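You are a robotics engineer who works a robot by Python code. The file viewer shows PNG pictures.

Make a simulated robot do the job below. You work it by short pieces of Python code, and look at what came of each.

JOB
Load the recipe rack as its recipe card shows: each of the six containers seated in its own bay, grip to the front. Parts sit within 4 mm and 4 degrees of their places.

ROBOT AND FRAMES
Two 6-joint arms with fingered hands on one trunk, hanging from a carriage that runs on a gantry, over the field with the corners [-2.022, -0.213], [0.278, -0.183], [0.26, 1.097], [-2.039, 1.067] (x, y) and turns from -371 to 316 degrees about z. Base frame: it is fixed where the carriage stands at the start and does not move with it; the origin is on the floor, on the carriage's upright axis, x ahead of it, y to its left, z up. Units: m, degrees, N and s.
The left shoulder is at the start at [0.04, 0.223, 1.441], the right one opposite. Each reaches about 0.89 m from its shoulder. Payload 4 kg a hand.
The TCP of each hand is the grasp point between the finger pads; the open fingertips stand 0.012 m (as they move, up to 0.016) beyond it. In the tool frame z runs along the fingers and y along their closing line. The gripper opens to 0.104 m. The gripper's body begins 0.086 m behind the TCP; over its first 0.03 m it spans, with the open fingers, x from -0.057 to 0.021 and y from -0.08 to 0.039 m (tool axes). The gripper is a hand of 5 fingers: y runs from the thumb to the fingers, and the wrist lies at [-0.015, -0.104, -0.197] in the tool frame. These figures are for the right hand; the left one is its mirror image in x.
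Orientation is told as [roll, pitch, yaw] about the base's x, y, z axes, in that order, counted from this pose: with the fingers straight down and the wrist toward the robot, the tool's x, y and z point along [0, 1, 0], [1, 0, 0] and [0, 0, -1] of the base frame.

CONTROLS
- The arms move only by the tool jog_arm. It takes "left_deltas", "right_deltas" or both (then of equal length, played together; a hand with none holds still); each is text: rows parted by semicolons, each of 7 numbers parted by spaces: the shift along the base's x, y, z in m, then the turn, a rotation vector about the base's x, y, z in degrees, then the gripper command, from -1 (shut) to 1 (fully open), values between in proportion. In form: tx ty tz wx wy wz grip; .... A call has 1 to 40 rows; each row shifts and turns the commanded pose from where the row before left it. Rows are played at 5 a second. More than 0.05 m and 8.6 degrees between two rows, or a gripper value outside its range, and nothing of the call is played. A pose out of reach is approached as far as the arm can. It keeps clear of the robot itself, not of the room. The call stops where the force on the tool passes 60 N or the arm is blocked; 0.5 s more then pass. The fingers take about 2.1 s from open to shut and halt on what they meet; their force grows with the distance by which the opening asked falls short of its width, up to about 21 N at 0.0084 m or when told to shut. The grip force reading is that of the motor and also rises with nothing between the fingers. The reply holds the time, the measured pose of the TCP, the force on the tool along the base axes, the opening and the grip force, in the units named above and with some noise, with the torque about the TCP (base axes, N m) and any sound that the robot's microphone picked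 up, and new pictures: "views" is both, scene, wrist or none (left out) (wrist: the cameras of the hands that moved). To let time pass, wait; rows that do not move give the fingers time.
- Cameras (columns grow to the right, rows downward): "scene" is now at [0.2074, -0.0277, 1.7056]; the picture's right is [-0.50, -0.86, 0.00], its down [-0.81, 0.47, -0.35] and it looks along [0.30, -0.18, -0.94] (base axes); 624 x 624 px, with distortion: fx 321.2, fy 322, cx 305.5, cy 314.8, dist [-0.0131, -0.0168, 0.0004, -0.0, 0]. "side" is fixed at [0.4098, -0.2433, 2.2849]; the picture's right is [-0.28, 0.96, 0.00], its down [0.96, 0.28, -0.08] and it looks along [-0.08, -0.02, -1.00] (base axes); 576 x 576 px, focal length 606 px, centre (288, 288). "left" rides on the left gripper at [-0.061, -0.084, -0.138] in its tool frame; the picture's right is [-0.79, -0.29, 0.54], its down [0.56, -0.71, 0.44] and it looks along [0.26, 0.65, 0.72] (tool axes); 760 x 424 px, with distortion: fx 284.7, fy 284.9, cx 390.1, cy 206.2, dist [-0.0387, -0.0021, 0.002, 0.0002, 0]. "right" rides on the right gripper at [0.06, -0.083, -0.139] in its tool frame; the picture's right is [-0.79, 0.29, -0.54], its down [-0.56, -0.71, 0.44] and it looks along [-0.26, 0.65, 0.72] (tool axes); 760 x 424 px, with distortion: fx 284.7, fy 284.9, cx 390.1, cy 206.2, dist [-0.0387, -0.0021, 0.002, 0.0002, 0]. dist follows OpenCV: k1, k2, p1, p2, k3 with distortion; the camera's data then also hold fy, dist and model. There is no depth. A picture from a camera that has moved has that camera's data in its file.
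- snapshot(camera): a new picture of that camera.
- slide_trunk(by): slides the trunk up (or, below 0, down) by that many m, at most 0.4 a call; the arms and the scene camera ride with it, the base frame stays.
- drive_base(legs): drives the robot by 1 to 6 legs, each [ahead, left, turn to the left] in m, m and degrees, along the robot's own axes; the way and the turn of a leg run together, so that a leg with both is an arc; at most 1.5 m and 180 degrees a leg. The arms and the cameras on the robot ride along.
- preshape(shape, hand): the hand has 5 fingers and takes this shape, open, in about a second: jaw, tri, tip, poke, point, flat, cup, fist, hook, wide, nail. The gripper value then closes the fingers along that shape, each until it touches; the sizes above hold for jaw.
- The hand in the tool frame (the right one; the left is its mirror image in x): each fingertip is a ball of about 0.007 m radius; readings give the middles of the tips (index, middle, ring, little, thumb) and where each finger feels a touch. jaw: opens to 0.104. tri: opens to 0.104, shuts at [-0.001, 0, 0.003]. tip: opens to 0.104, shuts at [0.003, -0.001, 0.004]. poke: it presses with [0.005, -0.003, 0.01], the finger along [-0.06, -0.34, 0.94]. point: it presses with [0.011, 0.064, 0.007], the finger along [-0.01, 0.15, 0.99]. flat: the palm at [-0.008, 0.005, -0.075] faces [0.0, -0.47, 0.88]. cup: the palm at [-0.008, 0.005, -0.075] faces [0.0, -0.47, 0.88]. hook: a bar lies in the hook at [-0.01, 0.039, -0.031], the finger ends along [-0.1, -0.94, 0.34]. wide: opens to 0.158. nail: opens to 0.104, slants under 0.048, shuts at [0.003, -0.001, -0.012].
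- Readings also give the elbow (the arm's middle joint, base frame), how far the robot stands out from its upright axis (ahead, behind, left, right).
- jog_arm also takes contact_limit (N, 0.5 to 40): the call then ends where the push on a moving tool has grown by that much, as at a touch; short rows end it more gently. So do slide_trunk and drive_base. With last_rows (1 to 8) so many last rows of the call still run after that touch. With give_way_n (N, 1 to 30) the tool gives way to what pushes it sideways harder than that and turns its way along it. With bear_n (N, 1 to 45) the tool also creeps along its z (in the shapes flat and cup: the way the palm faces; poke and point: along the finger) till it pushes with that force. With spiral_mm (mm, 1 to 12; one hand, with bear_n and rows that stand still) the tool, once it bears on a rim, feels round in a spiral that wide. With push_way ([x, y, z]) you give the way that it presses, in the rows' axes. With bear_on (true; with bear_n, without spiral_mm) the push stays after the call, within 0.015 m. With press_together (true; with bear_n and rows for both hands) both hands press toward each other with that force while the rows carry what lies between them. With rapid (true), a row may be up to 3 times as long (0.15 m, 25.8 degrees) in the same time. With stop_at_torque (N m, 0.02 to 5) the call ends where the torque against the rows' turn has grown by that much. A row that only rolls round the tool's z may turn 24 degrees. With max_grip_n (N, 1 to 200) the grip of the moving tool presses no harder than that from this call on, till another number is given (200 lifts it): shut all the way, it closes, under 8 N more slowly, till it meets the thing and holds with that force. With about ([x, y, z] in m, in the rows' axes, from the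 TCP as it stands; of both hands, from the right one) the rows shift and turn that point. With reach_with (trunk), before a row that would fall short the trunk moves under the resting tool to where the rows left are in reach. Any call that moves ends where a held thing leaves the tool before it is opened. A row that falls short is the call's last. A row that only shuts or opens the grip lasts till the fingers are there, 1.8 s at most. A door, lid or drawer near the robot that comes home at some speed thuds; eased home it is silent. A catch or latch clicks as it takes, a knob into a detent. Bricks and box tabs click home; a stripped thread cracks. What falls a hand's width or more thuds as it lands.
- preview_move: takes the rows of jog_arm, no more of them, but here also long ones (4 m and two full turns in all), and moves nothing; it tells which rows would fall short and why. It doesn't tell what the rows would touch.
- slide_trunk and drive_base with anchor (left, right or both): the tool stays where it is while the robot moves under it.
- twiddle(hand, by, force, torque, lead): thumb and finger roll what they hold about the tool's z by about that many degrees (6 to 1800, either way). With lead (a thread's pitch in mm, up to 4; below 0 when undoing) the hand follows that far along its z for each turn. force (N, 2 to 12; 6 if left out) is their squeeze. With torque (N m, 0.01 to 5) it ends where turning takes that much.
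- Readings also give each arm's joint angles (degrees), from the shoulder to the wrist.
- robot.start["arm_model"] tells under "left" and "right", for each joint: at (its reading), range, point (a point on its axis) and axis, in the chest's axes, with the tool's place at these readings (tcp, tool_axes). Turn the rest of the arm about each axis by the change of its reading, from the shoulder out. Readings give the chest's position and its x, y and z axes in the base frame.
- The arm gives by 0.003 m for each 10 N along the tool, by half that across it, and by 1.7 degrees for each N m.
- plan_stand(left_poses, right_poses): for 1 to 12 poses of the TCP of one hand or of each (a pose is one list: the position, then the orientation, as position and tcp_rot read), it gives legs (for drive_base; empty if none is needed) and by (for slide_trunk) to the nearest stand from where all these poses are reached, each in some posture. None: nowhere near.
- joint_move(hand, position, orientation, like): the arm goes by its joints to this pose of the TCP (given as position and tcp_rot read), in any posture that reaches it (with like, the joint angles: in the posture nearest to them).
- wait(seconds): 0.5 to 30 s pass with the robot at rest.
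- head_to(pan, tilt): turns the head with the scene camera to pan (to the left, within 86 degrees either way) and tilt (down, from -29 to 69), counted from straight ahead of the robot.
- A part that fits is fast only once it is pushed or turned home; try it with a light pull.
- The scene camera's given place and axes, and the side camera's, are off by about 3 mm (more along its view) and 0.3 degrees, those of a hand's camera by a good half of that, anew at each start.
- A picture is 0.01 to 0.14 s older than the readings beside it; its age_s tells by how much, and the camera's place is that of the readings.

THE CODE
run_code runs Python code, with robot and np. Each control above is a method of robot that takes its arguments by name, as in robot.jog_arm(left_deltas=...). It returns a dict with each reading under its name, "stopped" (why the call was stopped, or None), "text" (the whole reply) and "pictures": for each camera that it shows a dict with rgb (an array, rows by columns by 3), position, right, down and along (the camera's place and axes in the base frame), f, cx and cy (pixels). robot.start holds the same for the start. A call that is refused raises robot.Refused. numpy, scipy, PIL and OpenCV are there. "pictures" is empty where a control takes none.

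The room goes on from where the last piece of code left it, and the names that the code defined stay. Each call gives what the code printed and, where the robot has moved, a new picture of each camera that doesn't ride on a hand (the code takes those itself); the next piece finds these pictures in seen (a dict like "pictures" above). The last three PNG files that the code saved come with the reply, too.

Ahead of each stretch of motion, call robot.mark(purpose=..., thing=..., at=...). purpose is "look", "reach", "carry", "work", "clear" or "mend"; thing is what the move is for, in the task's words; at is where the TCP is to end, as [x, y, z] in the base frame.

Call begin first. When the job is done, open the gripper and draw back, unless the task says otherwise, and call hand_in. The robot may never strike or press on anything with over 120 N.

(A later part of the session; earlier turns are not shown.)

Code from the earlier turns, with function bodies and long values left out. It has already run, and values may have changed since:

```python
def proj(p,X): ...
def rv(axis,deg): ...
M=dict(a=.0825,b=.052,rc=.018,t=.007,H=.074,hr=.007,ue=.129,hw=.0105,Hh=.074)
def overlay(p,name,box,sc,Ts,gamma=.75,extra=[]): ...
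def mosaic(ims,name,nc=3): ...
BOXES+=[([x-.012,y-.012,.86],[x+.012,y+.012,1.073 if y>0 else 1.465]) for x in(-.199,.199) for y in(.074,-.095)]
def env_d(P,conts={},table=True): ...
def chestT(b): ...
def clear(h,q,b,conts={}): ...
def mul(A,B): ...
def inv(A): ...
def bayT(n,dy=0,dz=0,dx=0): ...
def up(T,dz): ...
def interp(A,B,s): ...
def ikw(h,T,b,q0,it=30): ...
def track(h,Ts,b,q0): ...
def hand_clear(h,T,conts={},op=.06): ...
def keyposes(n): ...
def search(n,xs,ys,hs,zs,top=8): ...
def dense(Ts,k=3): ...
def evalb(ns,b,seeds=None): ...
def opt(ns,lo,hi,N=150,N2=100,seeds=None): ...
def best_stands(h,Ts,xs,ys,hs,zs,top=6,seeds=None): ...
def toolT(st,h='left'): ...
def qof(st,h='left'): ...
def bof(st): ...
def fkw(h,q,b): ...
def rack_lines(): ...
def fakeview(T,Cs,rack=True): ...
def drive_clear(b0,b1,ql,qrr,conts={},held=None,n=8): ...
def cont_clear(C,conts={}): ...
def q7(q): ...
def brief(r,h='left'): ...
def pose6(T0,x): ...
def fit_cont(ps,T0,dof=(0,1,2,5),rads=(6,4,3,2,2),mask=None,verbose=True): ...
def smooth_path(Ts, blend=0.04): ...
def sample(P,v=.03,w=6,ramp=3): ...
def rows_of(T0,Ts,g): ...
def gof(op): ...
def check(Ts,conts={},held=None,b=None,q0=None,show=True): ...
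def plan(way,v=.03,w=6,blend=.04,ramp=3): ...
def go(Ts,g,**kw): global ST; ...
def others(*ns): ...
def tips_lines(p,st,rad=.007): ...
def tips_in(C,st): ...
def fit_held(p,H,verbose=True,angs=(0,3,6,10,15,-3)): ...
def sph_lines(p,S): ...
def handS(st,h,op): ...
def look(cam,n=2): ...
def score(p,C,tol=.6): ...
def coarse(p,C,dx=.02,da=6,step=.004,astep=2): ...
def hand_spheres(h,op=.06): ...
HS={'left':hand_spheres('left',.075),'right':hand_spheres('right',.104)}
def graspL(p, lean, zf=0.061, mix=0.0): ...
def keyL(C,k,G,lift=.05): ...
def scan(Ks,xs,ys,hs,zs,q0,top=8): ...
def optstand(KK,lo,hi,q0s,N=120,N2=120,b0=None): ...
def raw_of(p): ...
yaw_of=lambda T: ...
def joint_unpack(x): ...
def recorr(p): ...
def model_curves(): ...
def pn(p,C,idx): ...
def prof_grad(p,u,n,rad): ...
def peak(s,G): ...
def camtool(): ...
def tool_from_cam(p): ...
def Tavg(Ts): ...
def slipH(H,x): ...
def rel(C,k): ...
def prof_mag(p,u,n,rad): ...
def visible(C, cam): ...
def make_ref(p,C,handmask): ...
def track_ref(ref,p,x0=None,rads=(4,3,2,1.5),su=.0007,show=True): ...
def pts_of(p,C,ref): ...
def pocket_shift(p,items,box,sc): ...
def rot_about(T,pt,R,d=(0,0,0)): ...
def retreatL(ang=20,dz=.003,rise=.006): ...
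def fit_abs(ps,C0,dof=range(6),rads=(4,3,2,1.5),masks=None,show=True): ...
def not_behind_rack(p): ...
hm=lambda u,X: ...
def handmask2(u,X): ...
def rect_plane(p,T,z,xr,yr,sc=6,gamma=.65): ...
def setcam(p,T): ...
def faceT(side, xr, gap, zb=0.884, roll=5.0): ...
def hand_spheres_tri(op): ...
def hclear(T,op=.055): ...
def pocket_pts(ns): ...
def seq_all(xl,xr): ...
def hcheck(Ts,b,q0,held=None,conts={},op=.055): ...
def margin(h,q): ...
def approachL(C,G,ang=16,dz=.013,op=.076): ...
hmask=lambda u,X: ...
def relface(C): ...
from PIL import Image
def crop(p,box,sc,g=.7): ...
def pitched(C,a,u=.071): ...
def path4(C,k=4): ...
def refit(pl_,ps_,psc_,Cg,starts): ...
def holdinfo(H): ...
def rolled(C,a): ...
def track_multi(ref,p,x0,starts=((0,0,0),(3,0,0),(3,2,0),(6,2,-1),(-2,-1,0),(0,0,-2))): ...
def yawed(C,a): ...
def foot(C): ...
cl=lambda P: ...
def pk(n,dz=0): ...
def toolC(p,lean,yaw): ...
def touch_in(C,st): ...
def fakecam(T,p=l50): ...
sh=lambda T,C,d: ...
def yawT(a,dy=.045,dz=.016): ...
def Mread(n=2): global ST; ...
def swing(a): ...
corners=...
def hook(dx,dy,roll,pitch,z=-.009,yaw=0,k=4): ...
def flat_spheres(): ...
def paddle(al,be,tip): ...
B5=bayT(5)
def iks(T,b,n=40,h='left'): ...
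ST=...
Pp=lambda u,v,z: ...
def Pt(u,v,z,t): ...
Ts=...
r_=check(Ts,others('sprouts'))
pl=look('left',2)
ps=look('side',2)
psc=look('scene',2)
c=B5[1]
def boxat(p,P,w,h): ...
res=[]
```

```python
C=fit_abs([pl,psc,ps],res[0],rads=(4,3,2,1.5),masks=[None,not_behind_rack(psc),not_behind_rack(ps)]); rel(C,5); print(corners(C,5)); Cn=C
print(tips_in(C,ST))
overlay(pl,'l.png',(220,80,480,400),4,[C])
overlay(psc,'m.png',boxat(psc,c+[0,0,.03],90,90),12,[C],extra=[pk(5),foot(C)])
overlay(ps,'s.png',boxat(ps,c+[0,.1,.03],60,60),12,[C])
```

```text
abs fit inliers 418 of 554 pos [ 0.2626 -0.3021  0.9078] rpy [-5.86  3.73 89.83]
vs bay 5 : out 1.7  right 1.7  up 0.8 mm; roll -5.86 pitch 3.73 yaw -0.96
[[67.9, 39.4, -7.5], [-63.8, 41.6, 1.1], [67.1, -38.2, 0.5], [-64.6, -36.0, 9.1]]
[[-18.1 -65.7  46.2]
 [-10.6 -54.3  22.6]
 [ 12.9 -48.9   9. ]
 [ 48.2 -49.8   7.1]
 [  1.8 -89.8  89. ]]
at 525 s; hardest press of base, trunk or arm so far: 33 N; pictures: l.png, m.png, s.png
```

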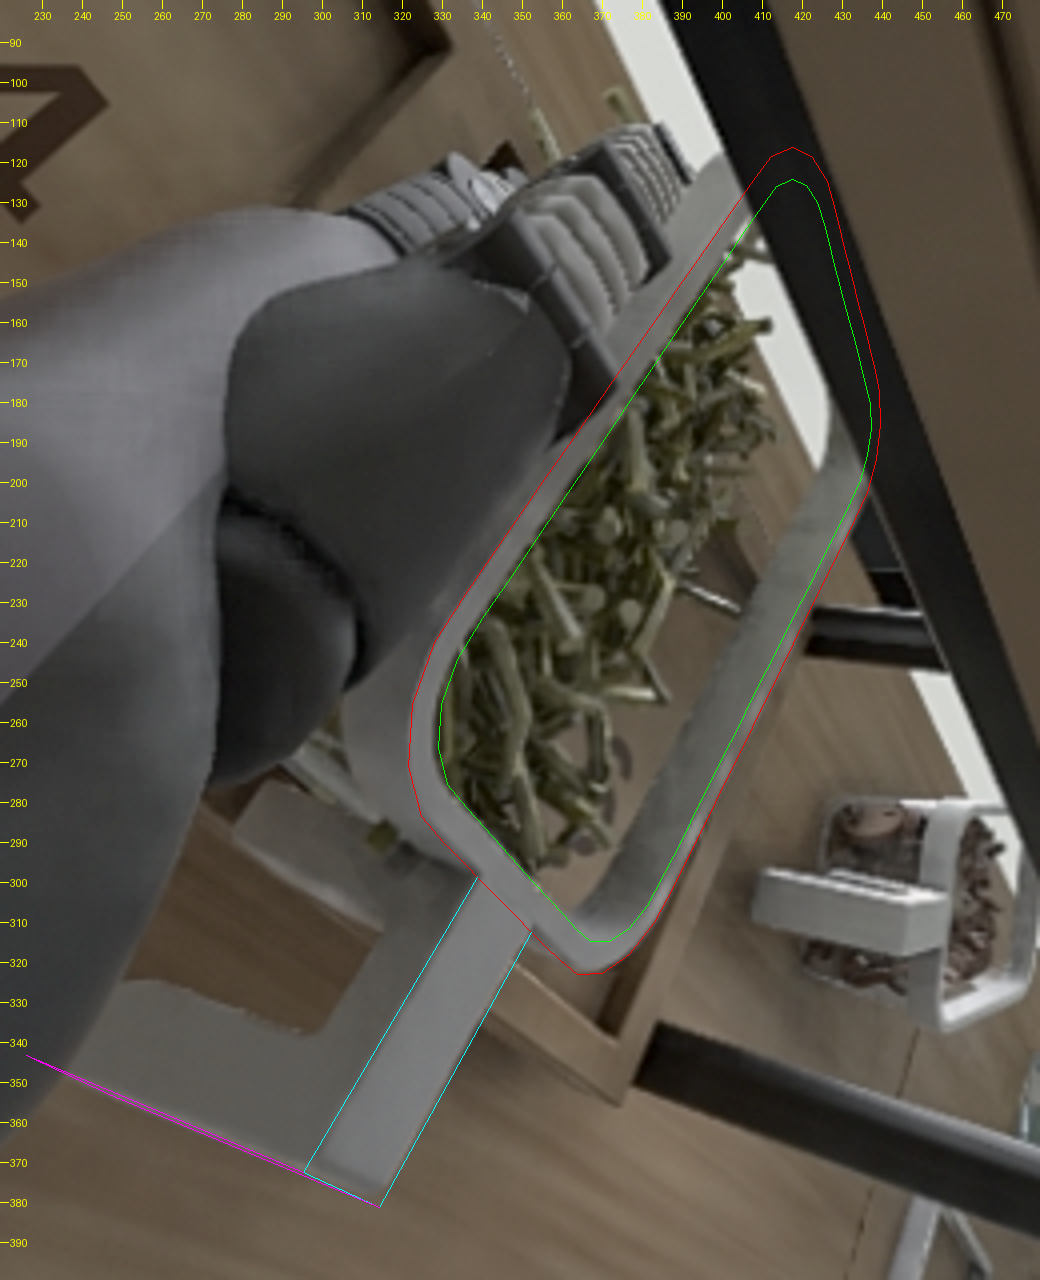

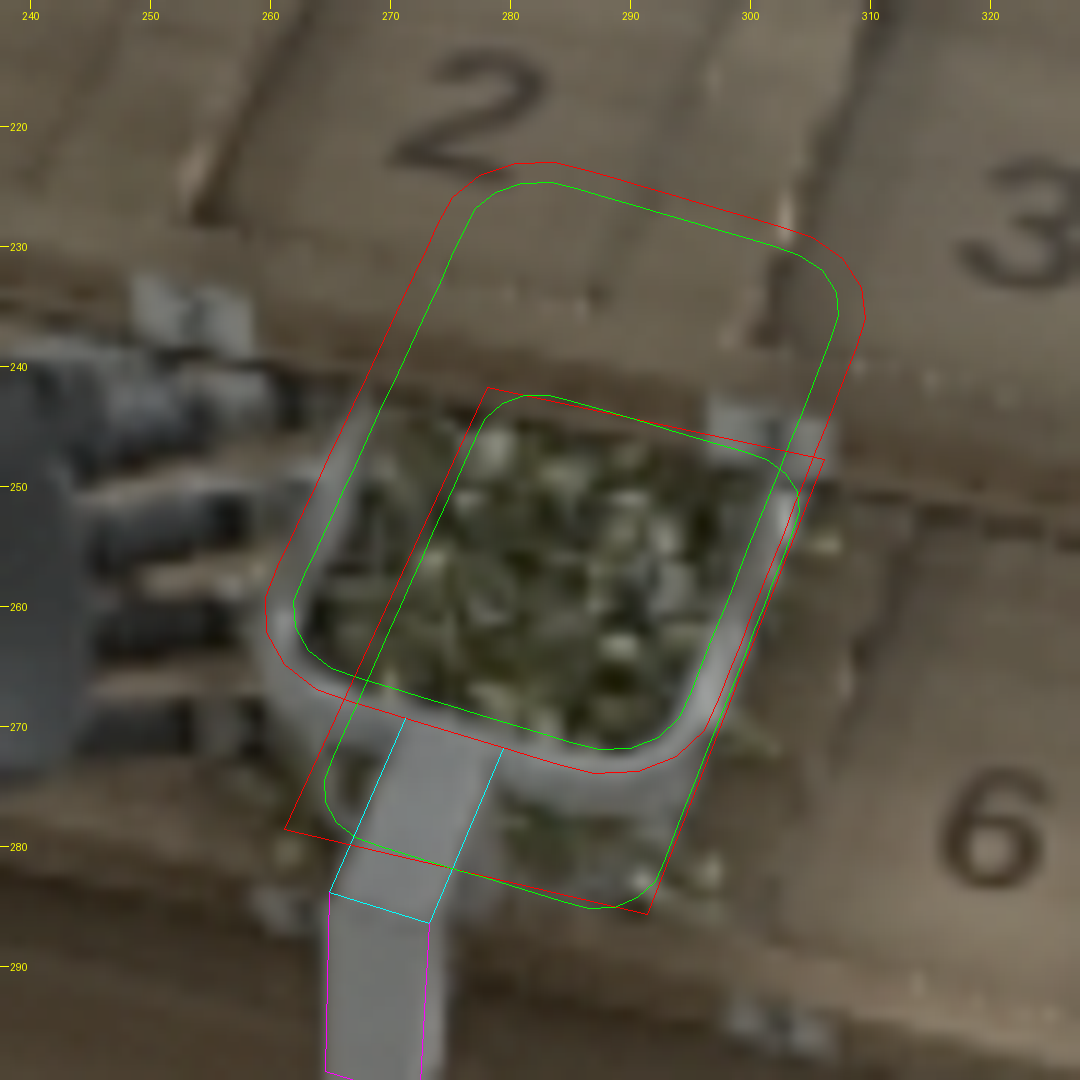

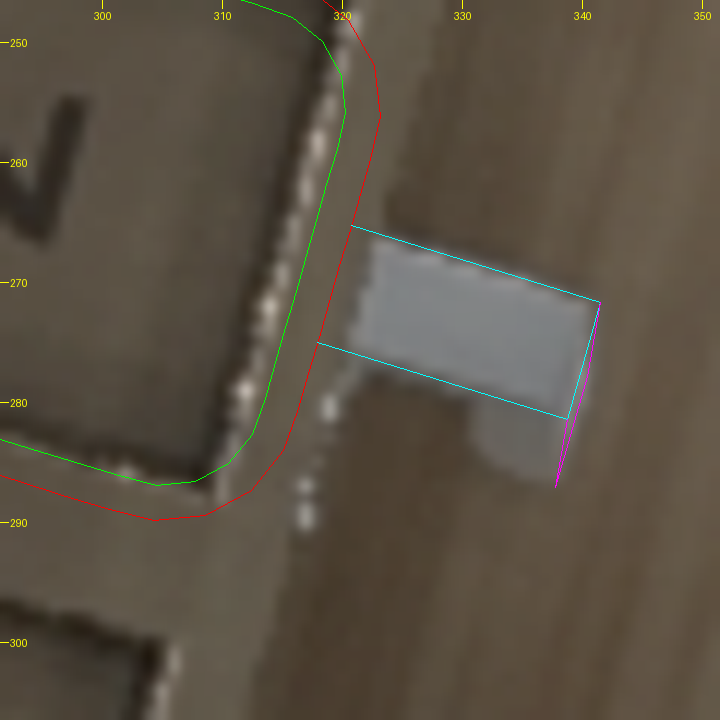

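```python
T=toolT(ST); print('tip now in B5',((T[0]@[.035,.097,-.024]+T[1]-B5[1])@B5[0]).round(4))
way=[Pt(.015,-.062,.017,14),Pp(.012,-.098,.018),Pp(.03,-.108,.022)]
Ts=plan(way,v=.012,w=4,blend=.01)
HS['left']=flat_spheres(); r_=check(Ts)
```

```text
tip now in B5 [ 0.0149 -0.047   0.015 ]
rows 9 margin 41 maxstep 4.7 end [ 23.  37.  72.  77. -53.  63.] {'rack': 0.002, 'table': 0.049}
at 525 s; hardest press of base, trunk or arm so far: 33 N; pictures: none, as the robot has not moved
```

```python
robot.mark(purpose='clear',thing='bean sprouts container',at=Ts[-1][1].tolist())
r=go(Ts,1)
pl=look('left',2); ps=look('side',2); psc=look('scene',2)
res=[]
for C0 in (Cn,hook(0,0,0,0,-.006,k=5),hook(0,0,3,0,-.003,k=5)):
    C=fit_abs([pl,psc,ps],C0,rads=(8,6,4,4,3,2,1.5),masks=[None,not_behind_rack(psc),not_behind_rack(ps)]); rel(C,5); print(corners(C,5)); res.append(C)
Image.fromarray(pl['rgb']).resize((1520,848),Image.LANCZOS).save('l.png')
overlay(pl,'l2.png',(260,80,520,424),4,[res[0]])
crop(psc,boxat(psc,c+[0,0,.03],90,90),12).save('m.png')
```

```text
t 527.5 stopped: None | pos [0.3131, -0.2242, 1.0071] rot [-78.1, 34.6, -68.0] F [0.2, 0.2, -0.3] M [-0.03, -0.01, 0.04] open 0.0958 0.0 q [23.2, 37.1, 0.0, 72.2, 77.8, -52.7, 62.6] base [0.0352, 0.4983, -102.6] 1.3504
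    left joints allow a turn about the tool's z of: [60.0, -60.0]
   err mm [-5.2  0.8 -0. ] deg [ 0.33  0.87 -0.33]
abs fit inliers 360 of 482 pos [ 0.2659 -0.3008  0.9046] rpy [-4.77  2.23 93.04]
vs bay 5 : out 2.9  right -1.7  up -2.4 mm; roll -4.77 pitch 2.23 yaw 2.25
[[67.1, 39.8, -8.3], [-64.7, 34.6, -3.1], [70.4, -37.9, -1.8], [-61.4, -43.1, 3.4]]
abs fit inliers 304 of 458 pos [ 0.2646 -0.3008  0.9018] rpy [-0.91  0.84 94.69]
vs bay 5 : out 2.9  right -0.3  up -5.2 mm; roll -0.91 pitch 0.84 yaw 3.90
[[66.1, 43.1, -6.8], [-65.6, 34.1, -4.9], [71.4, -34.7, -5.6], [-60.3, -43.7, -3.7]]
abs fit inliers 221 of 389 pos [ 0.265  -0.3006  0.903 ] rpy [ 0.86  0.96 93.73]
vs bay 5 : out 3.1  right -0.7  up -4.0 mm; roll 0.86 pitch 0.96 yaw 2.94
[[67.1, 41.6, -4.6], [-64.7, 34.8, -2.4], [71.0, -36.3, -5.7], [-60.8, -43.0, -3.5]]
at 531 s; hardest press of base, trunk or arm so far: 33 N; pictures: scene, side, l.png, l2.png, m.png
```

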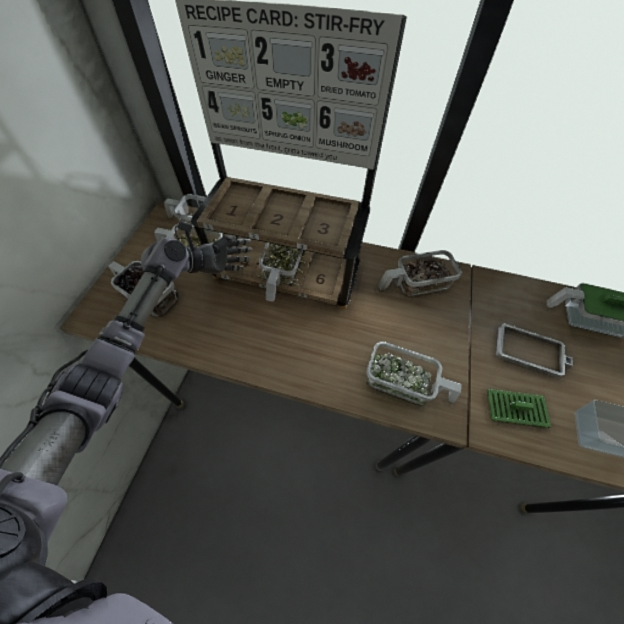

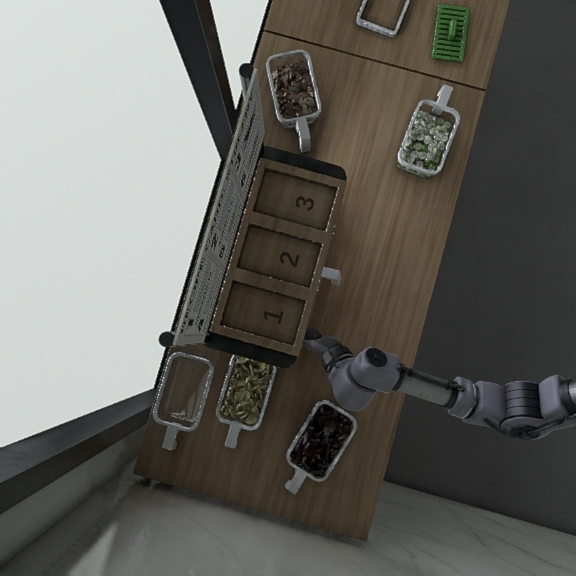

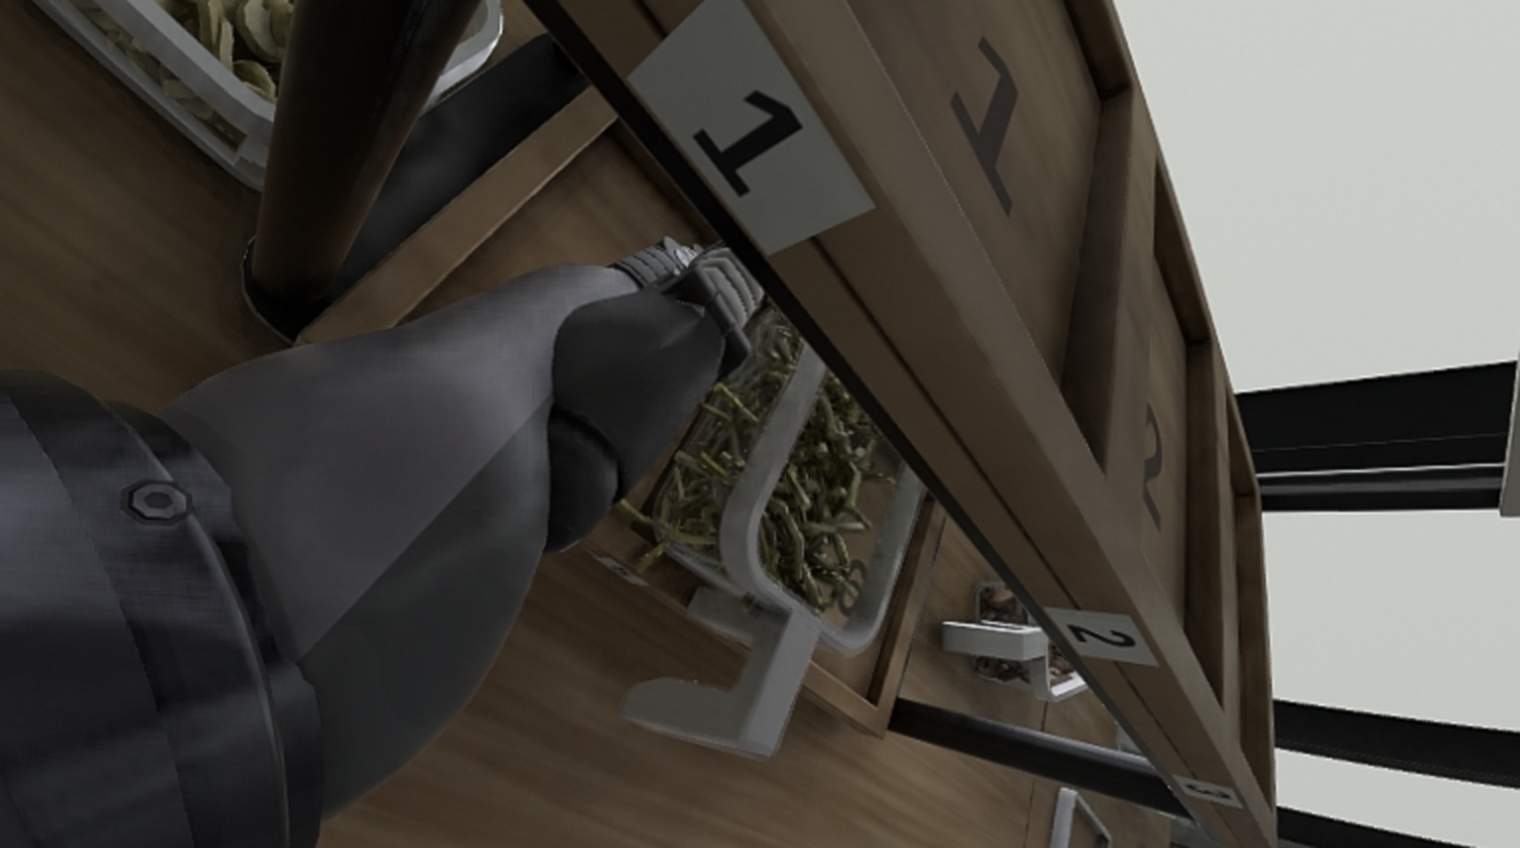

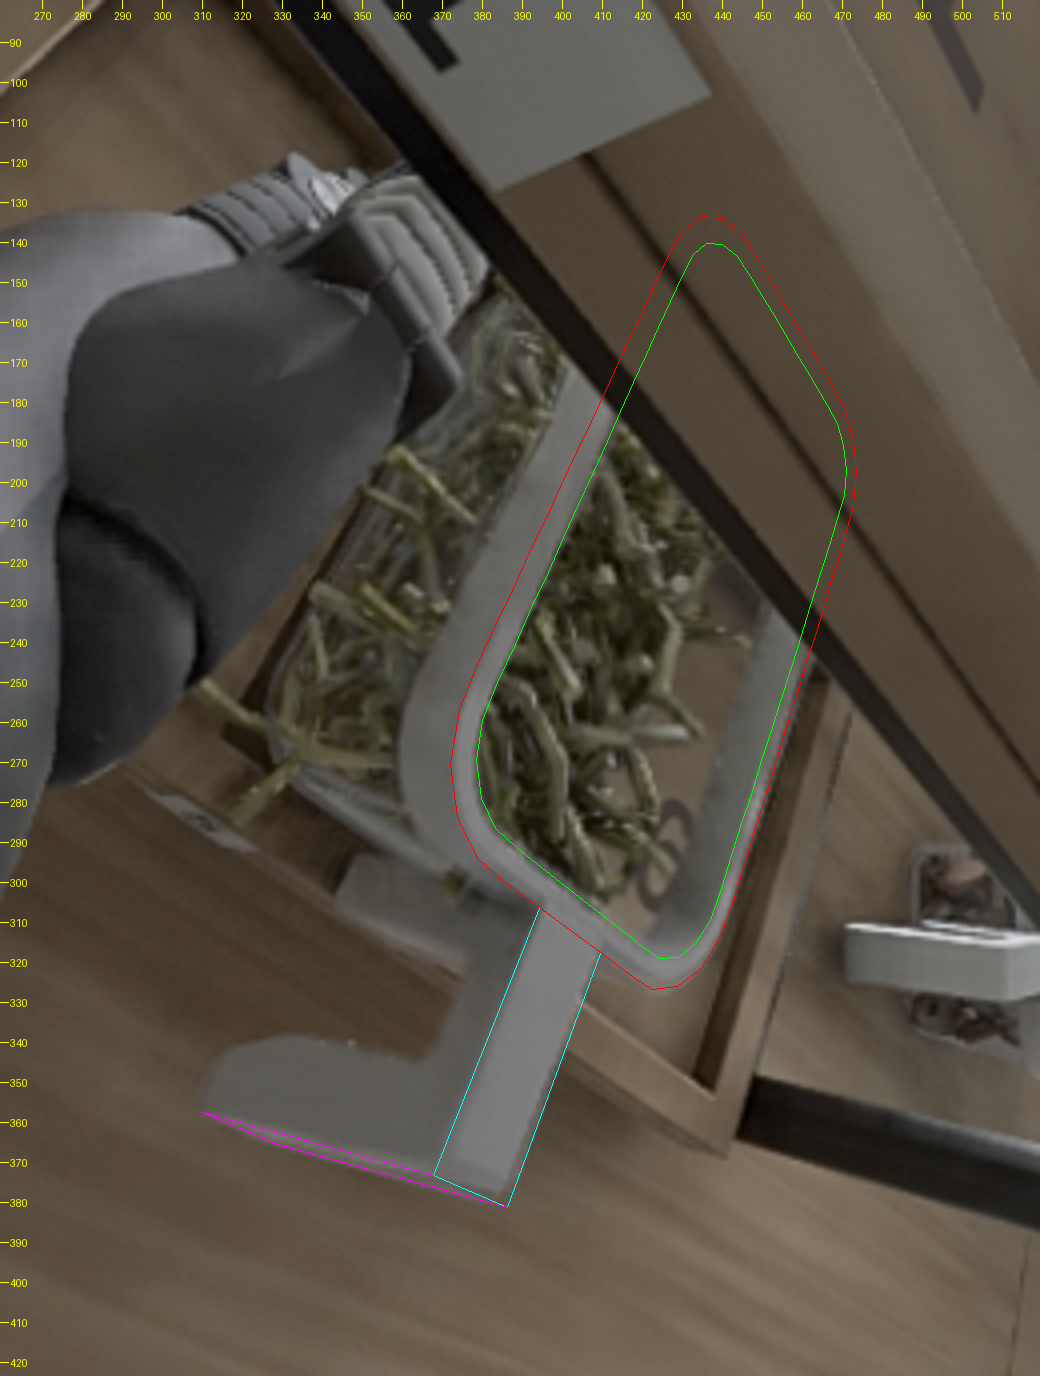

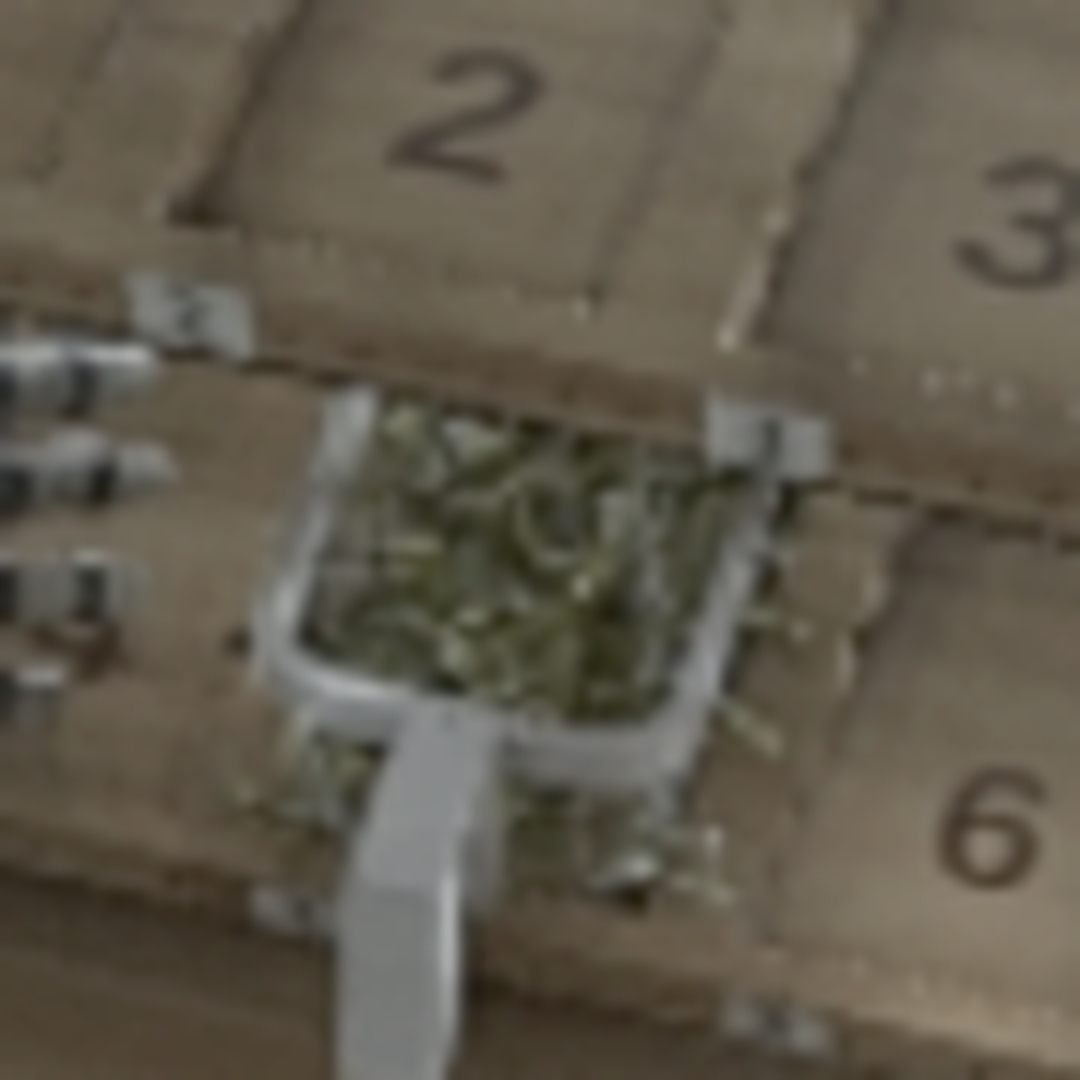

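```python
pl=look('left',3); ps=look('side',2); psc=look('scene',2)
mk=lambda pp:[not_behind_rack(p) for p in pp]
pp=[pl,psc,ps]
C=fit_abs(pp,res[0],rads=(6,4,3,2,1.5),masks=mk(pp)); rel(C,5); print(corners(C,5)); Cn=C
overlay(pl,'l2.png',(290,140,420,320),8,[C],gamma=.55,extra=[pk(5),foot(C)])
crop(pl,(290,140,420,320),8,.55).save('l.png')
```

```text
abs fit inliers 368 of 492 pos [ 0.2671 -0.3017  0.9039] rpy [-4.91  1.51 93.27]
vs bay 5 : out 2.0  right -2.9  up -3.1 mm; roll -4.91 pitch 1.51 yaw 2.48
[[66.1, 38.8, -8.2], [-65.7, 33.1, -4.7], [69.7, -38.8, -1.5], [-62.2, -44.5, 1.9]]
at 539 s; hardest press of base, trunk or arm so far: 33 N; pictures: l2.png, l.png
```

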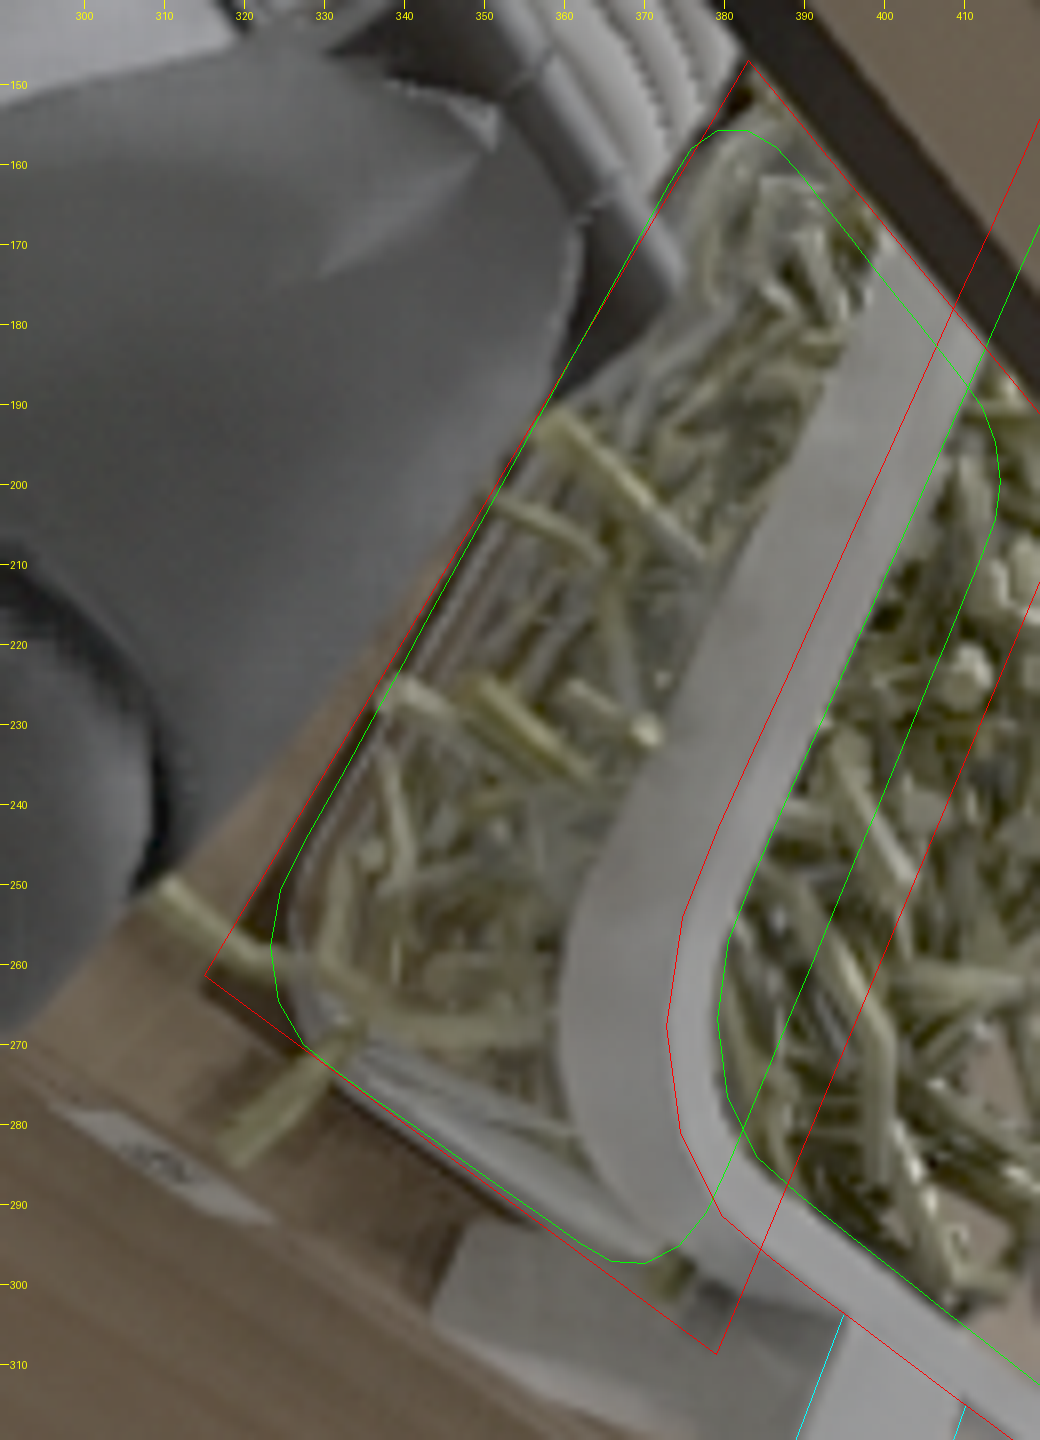

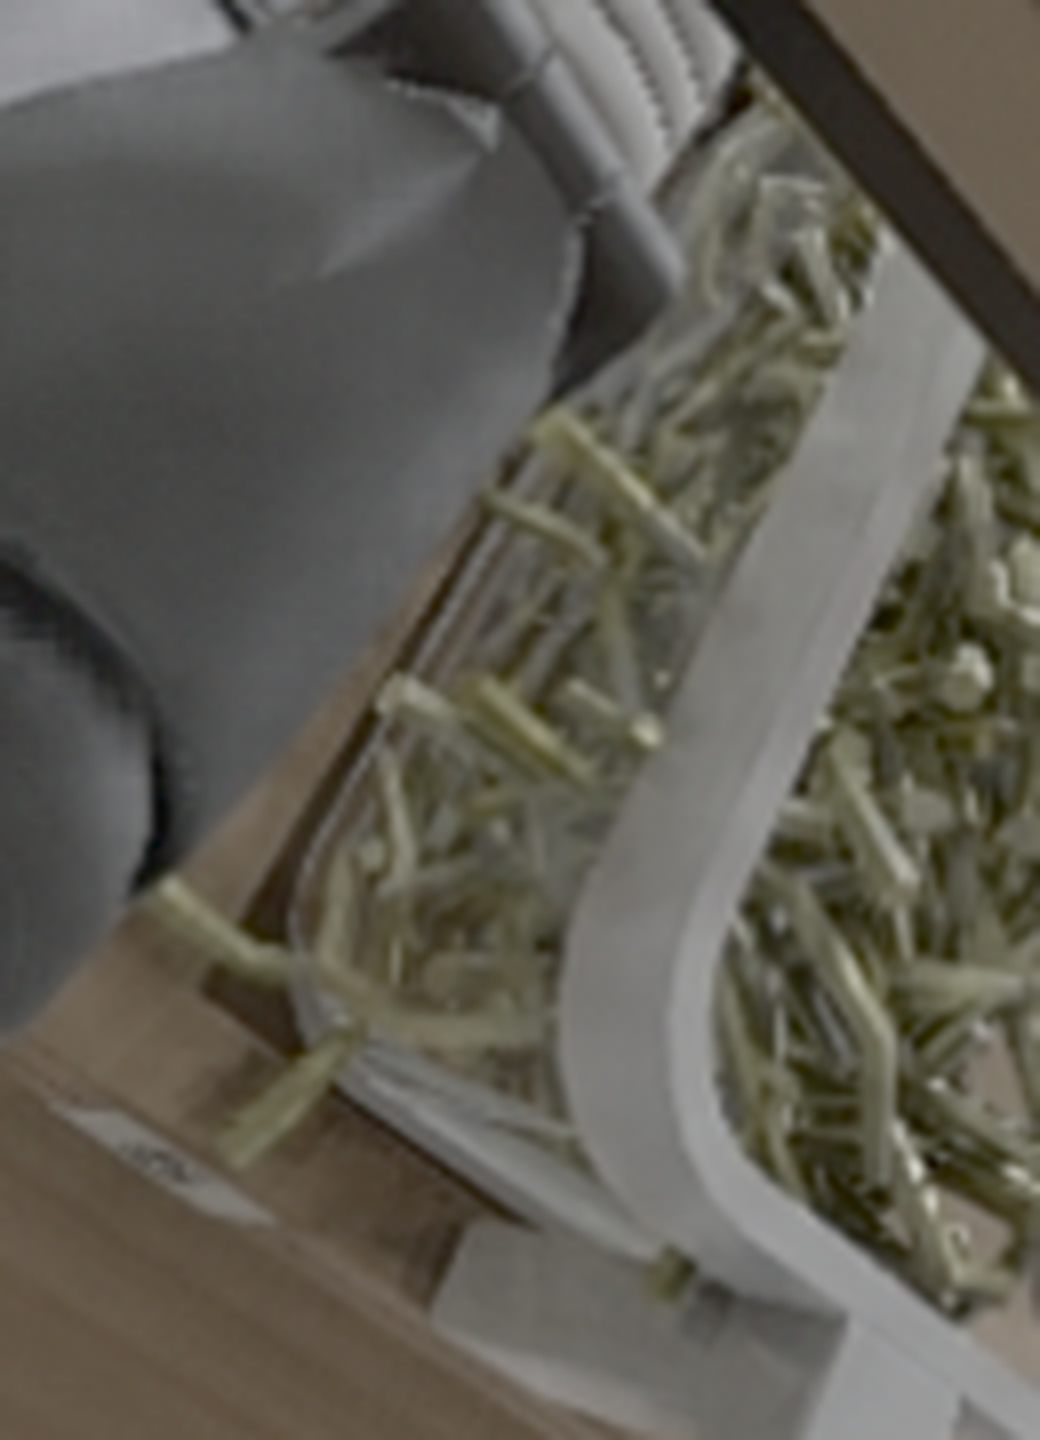

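```python
print(BOXES); print(M)
def csdf(X):
    # outer shape of a container: tapered body + rim band (own frame)
    def rr(a,b,r):
        q=np.abs(X[:,:2])-np.c_[a-r,b-r]; return np.linalg.norm(np.maximum(q,0),axis=1)+np.minimum(q.max(1),0)-r
    z=X[:,2]; k=np.clip(z/.0727,0,1); one=np.ones(len(X))
    def ext(d,z0,z1):
        e=np.maximum(z0-z,z-z1); return np.hypot(np.maximum(d,0),np.maximum(e,0))+np.minimum(np.maximum(d,e),0)
    return np.minimum(ext(rr(.071+.0065*k,.042+.006*k,.016),0,.0727),ext(rr(M['a']*one,M['b']*one,M['rc']),M['H']-M['hr'],M['H']))
FS=flat_spheres(); HS['left']=FS
def first_contact(T,C):
    for s in np.arange(-.03,.06,.0005):
        X=(FS[:,:3]@T[0].T+T[1]+B5[0][:,1]*s-C[1])@C[0]; d=csdf(X)-FS[:,3]
        if d.min()<0: return s,X,d
b=bof(ST)
for al in (36,28,20):
  for be in (10,18):
    for tilt in (0,8):
      for u in (-.005,-.02,-.035):
        T=mul(B5,paddle(al,be,[u,-.06,.02])); T=rot_about(T,B5[0]@[u,-.06,.02]+B5[1],rv(B5[0][:,0],tilt))
        s,X,d=first_contact(T,Cn); T2=(T[0],T[1]+B5[0][:,1]*(s+.012))
        qs=track('left',interp(toolT(ST),T2,8) if False else plan([T2]),b,qof(ST))
        if qs is None: print(al,be,tilt,u,'ik'); continue
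        cl=clear('left',qs[-1],b,{}); i=d.argmin()
        print(al,be,tilt,u,'s %.3f'%s,'contact',i//15,(X[i]*1000).round(),'fing d',[round(d[k*15:k*15+15].min()*1000) for k in range(4)],'margin',round(margin('left',qs[-1])),{k:round(v,3) for k,v in cl.items() if v<.05})
```

```text
[([-0.212, -0.1, 0.86], [0.212, 0.09, 0.888]), ([-0.18, -0.089, 0.888], [0.18, 0.09, np.float64(0.907)]), ([-0.212, -0.1, 1.07], [0.212, 0.09, 1.079]), ([-0.18, -0.089, 1.079], [0.18, 0.09, np.float64(1.09721845486445)]), ([-0.2, -0.09, 1.193], [0.2, -0.08, 1.465]), ([-0.21100000000000002, 0.062, 0.86], [-0.187, 0.086, 1.073]), ([-0.21100000000000002, -0.107, 0.86], [-0.187, -0.083, 1.465]), ([0.187, 0.062, 0.86], [0.21100000000000002, 0.086, 1.073]), ([0.187, -0.107, 0.86], [0.21100000000000002, -0.083, 1.465])]
{'a': np.float64(0.08129230404551709), 'b': np.float64(0.0518028952053931), 'rc': np.float64(0.02429657956592148), 't': np.float64(0.006350449026467148), 'H': np.float64(0.07270876040378965), 'hr': np.float64(0.012911581065674105), 'ue': np.float64(0.12881284258655987), 'hw': np.float64(0.011270590662155017), 'Hh': np.float64(0.0723558009603814)}
36 10 0 -0.005 s 0.003 contact 0 [-40. -58.  59.] fing d [0, 3, 5, 11] margin 43 {'rack': 0.002}
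36 10 0 -0.02 s 0.003 contact 0 [-55. -58.  59.] fing d [0, 2, 5, 11] margin 43 {'rack': -0.006}
36 10 0 -0.035 s 0.005 contact 0 [-70. -56.  58.] fing d [0, 0, 2, 8] margin 38 {'rack': -0.009}
36 10 8 -0.005 s 0.008 contact 1 [-33. -51.  33.] fing d [1, 0, 0, 5] margin 42 {'rack': 0.007}
36 10 8 -0.02 s 0.007 contact 1 [-48. -52.  32.] fing d [1, 0, 0, 6] margin 40 {'rack': 0.003}
36 10 8 -0.035 s 0.007 contact 2 [-40. -50.  18.] fing d [3, 0, 0, 5] margin 31 {'rack': -0.004}
36 18 0 -0.005 s 0.003 contact 0 [-40. -59.  59.] fing d [0, 1, 5, 15] margin 40 {'rack': 0.002}
36 18 0 -0.02 s 0.003 contact 0 [-55. -58.  59.] fing d [0, 1, 5, 14] margin 31 {'rack': -0.002}
36 18 0 -0.035 s 0.004 contact 1 [-63. -51.  32.] fing d [1, 0, 3, 13] margin 16 {'rack': -0.014}
36 18 8 -0.005 s 0.007 contact 1 [-33. -52.  33.] fing d [2, 0, 2, 10] margin 30 {'rack': -0.002}
36 18 8 -0.02 s 0.006 contact 1 [-48. -51.  33.] fing d [2, 0, 1, 10] margin 14 {'rack': -0.007}
36 18 8 -0.035 ik
28 10 0 -0.005 s 0.004 contact 0 [-34. -59.  63.] fing d [0, 2, 5, 11] margin 36 {'rack': 0.003, 'table': 0.05}
28 10 0 -0.02 s 0.003 contact 0 [-49. -58.  62.] fing d [0, 2, 4, 11] margin 37 {'rack': 0.003, 'table': 0.05}
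28 10 0 -0.035 s 0.003 contact 0 [-64. -58.  62.] fing d [0, 1, 4, 10] margin 37 {'rack': 0.003, 'table': 0.05}
28 10 8 -0.005 s 0.009 contact 2 [-10. -50.  19.] fing d [1, 0, 0, 4] margin 36 {'rack': 0.002, 'table': 0.049}
28 10 8 -0.02 s 0.008 contact 2 [-25. -50.  18.] fing d [1, 0, 0, 5] margin 37 {'rack': 0.002, 'table': 0.049}
28 10 8 -0.035 s 0.007 contact 2 [-40. -50.  18.] fing d [2, 0, 0, 4] margin 36 {'rack': -0.002, 'table': 0.049}
28 18 0 -0.005 s 0.004 contact 0 [-34. -59.  63.] fing d [0, 1, 5, 14] margin 43 {'rack': 0.002, 'table': 0.049}
28 18 0 -0.02 s 0.003 contact 0 [-49. -59.  62.] fing d [0, 1, 4, 14] margin 35 {'rack': 0.002, 'table': 0.049}
28 18 0 -0.035 s 0.003 contact 0 [-64. -58.  62.] fing d [0, 0, 4, 13] margin 24 {'rack': -0.007, 'table': 0.049}
28 18 8 -0.005 s 0.007 contact 1 [-30. -52.  36.] fing d [3, 0, 1, 9] margin 34 {'rack': 0.001, 'table': 0.048}
28 18 8 -0.02 s 0.007 contact 1 [-45. -52.  36.] fing d [2, 0, 1, 9] margin 23 {'rack': 0.001, 'table': 0.048}
28 18 8 -0.035 ik
20 10 0 -0.005 s 0.004 contact 0 [-27. -59.  66.] fing d [0, 2, 4, 10] margin 31 {'rack': -0.002, 'table': 0.045}
20 10 0 -0.02 s 0.004 contact 0 [-42. -58.  65.] fing d [0, 2, 4, 10] margin 32 {'rack': -0.002, 'table': 0.045}
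20 10 0 -0.035 s 0.003 contact 0 [-57. -59.  65.] fing d [0, 2, 4, 10] margin 33 {'rack': -0.002, 'table': 0.045}
20 10 8 -0.005 s 0.009 contact 2 [-10. -50.  19.] fing d [2, 0, 0, 3] margin 31 {'rack': -0.002, 'table': 0.045}
20 10 8 -0.02 s 0.008 contact 2 [-25. -50.  18.] fing d [2, 0, 0, 4] margin 33 {'rack': -0.002, 'table': 0.045}
20 10 8 -0.035 s 0.007 contact 2 [-40. -50.  18.] fing d [2, 0, 0, 4] margin 34 {'rack': -0.002, 'table': 0.045}
20 18 0 -0.005 s 0.004 contact 0 [-27. -59.  66.] fing d [0, 0, 4, 13] margin 40 {'rack': -0.002, 'table': 0.045}
20 18 0 -0.02 s 0.004 contact 0 [-42. -59.  65.] fing d [0, 0, 4, 13] margin 34 {'rack': -0.002, 'table': 0.045}
20 18 0 -0.035 s 0.003 contact 0 [-57. -58.  65.] fing d [0, 0, 4, 13] margin 24 {'rack': -0.002, 'table': 0.045}
20 18 8 -0.005 s 0.008 contact 1 [-28. -52.  39.] fing d [3, 0, 1, 8] margin 33 {'rack': -0.003, 'table': 0.044}
20 18 8 -0.02 s 0.007 contact 1 [-43. -52.  39.] fing d [3, 0, 0, 8] margin 22 {'rack': -0.003, 'table': 0.044}
20 18 8 -0.035 ik
at 539 s; hardest press of base, trunk or arm so far: 33 N; pictures: none, as the robot has not moved
```

```python
def Pq(u,v,z,al=31,be=12,t=8):
    T=mul(B5,paddle(al,be,[u,v,z])); return rot_about(T,B5[0]@[u,v,z]+B5[1],rv(B5[0][:,0],t))
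s,X,d=first_contact(Pq(-.016,-.06,.026),Cn); print(s,[((X[k*15+d[k*15:k*15+15].argmin()]*1000).round(),round(d[k*15:k*15+15].min()*1000)) for k in range(4)])
TA=plan([Pq(-.012,-.085,.027),Pq(-.016,-.062,.026)],v=.012,w=3,blend=.015)
qs,_=check(TA)
TP=[Pq(-.016,v,.026) for v in np.arange(-.0605,-.028,.0015)]
check(TP,q0=qs[-1]); 
for T in (TA[-1],TP[-1],Pq(-.016,-.03,.019)):
    H=FS[:,:3]@T[0].T+T[1]; dd=env_d(H)['rack']-FS[:,3]; print(dd[-4:].round(3),dd[:-4].min().round(3),dd[:-4].argmin())
```

```text
0.007500000000000034 [(array([-47., -60.,  66.]), 2), (array([-43., -52.,  41.]), 0), (array([-21., -51.,  24.]), 0), (array([ 12., -56.,  16.]), 6)]
rows 8 margin 38 maxstep 6.2 end [ 34.  32.  54.  89. -52.  45.] {'rack': 0.009, 'table': 0.056}
rows 22 margin 39 maxstep 0.3 end [ 33.  29.  59.  84. -50.  50.] {'rack': 0.009, 'table': 0.057}
[0.025 0.034 0.009 0.028] 0.01 59
[0.025 0.034 0.009 0.028] 0.01 59
[0.029 0.035 0.006 0.028] 0.003 59
at 539 s; hardest press of base, trunk or arm so far: 33 N; pictures: none, as the robot has not moved
```

```python
robot.mark(purpose='mend',thing='bean sprouts container (push the poking sprouts in against the pocket wall)',at=Pq(-.016,-.04,.026)[1].tolist())
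r=go(TA,1)
r=go(TP,1,contact_limit=12)
T=toolT(ST); print('tip now in B5',((T[0]@[.035,.097,-.024]+T[1]-B5[1])@B5[0]).round(4))
pl=look('left',2); ps=look('side',2); psc=look('scene',2); pp=[pl,psc,ps]
res=[]
for C0 in (Cn,hook(0,0,-5,1,-.008,k=5),hook(0,0,-6,3.5,-.0075,k=5)):
    C=fit_abs(pp,C0,rads=(8,6,4,4,3,2,1.5),masks=mk(pp)); rel(C,5); print(corners(C,5)); res.append(C)
overlay(pl,'l2.png',(200,80,520,424),3.5,[res[1]])
overlay(psc,'m.png',boxat(psc,c+[0,0,.03],90,90),12,[res[1]],extra=[pk(5)])
```

```text
t 541.0 stopped: None | pos [0.2882, -0.2633, 1.0138] rot [-89.6, 31.8, -75.1] F [0.3, 0.2, 0.0] M [-0.05, 0.0, 0.01] open 0.0958 0.0 q [34.0, 32.4, 0.0, 54.5, 89.8, -51.8, 45.5] base [0.0352, 0.4983, -102.6] 1.3504
    left joints allow a turn about the tool's z of: [30.0, -40.0]
   err mm [ 1.5 -0.   0. ] deg [-0.14  0.07  0.14]
t 546.5 stopped: stopped in row 22 (left hand): the force on the tool changed by as much as was asked; the commanded pose now lies on the row's line, as far along as the tool got | pos [0.2646, -0.265, 1.0149] rot [-86.6, 30.4, -71.6] F [5.6, 0.5, 1.1] M [-0.06, -0.48, 0.29] open 0.0 0.0 q [30.6, 29.7, 0.0, 62.9, 80.5, -47.6, 53.3] base [0.0352, 0.4983, -102.6] 1.3501
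    left_touch: [-, [0.0113, 0.1035, -0.0117], [0.0361, 0.0949, -0.018], -, -]
    left joints allow a turn about the tool's z of: [40.0, -50.0]
    stopped in row 22 (left hand): the force on the tool changed by as much as was asked; the commanded pose now lies on the row's line, as far along as the tool got
   err mm [10.9 -1.3  1.1] deg [-0.74 -2.79  2.09]
tip now in B5 [-0.017  -0.0458  0.0299]
abs fit inliers 307 of 400 pos [ 0.264  -0.3037  0.9063] rpy [-7.08  2.74 90.34]
vs bay 5 : out 0.0  right 0.3  up -0.7 mm; roll -7.08 pitch 2.74 yaw -0.45
[[66.0, 38.5, -8.6], [-65.8, 39.5, -2.3], [65.9, -39.0, 1.0], [-66.0, -37.9, 7.3]]
abs fit inliers 310 of 411 pos [ 0.2638 -0.3035  0.906 ] rpy [-7.08  2.55 90.15]
vs bay 5 : out 0.2  right 0.5  up -1.0 mm; roll -7.08 pitch 2.55 yaw -0.63
[[66.4, 38.5, -8.7], [-65.5, 40.0, -2.8], [65.9, -38.9, 0.9], [-65.9, -37.4, 6.8]]
abs fit inliers 307 of 397 pos [ 0.2641 -0.3037  0.9064] rpy [-7.09  2.79 90.36]
vs bay 5 : out 0.0  right 0.2  up -0.6 mm; roll -7.09 pitch 2.79 yaw -0.43
[[66.0, 38.4, -8.6], [-65.9, 39.4, -2.2], [65.9, -39.0, 1.0], [-66.0, -38.0, 7.4]]
at 550 s; hardest press of base, trunk or arm so far: 33 N; pictures: scene, side, l2.png, m.png
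```

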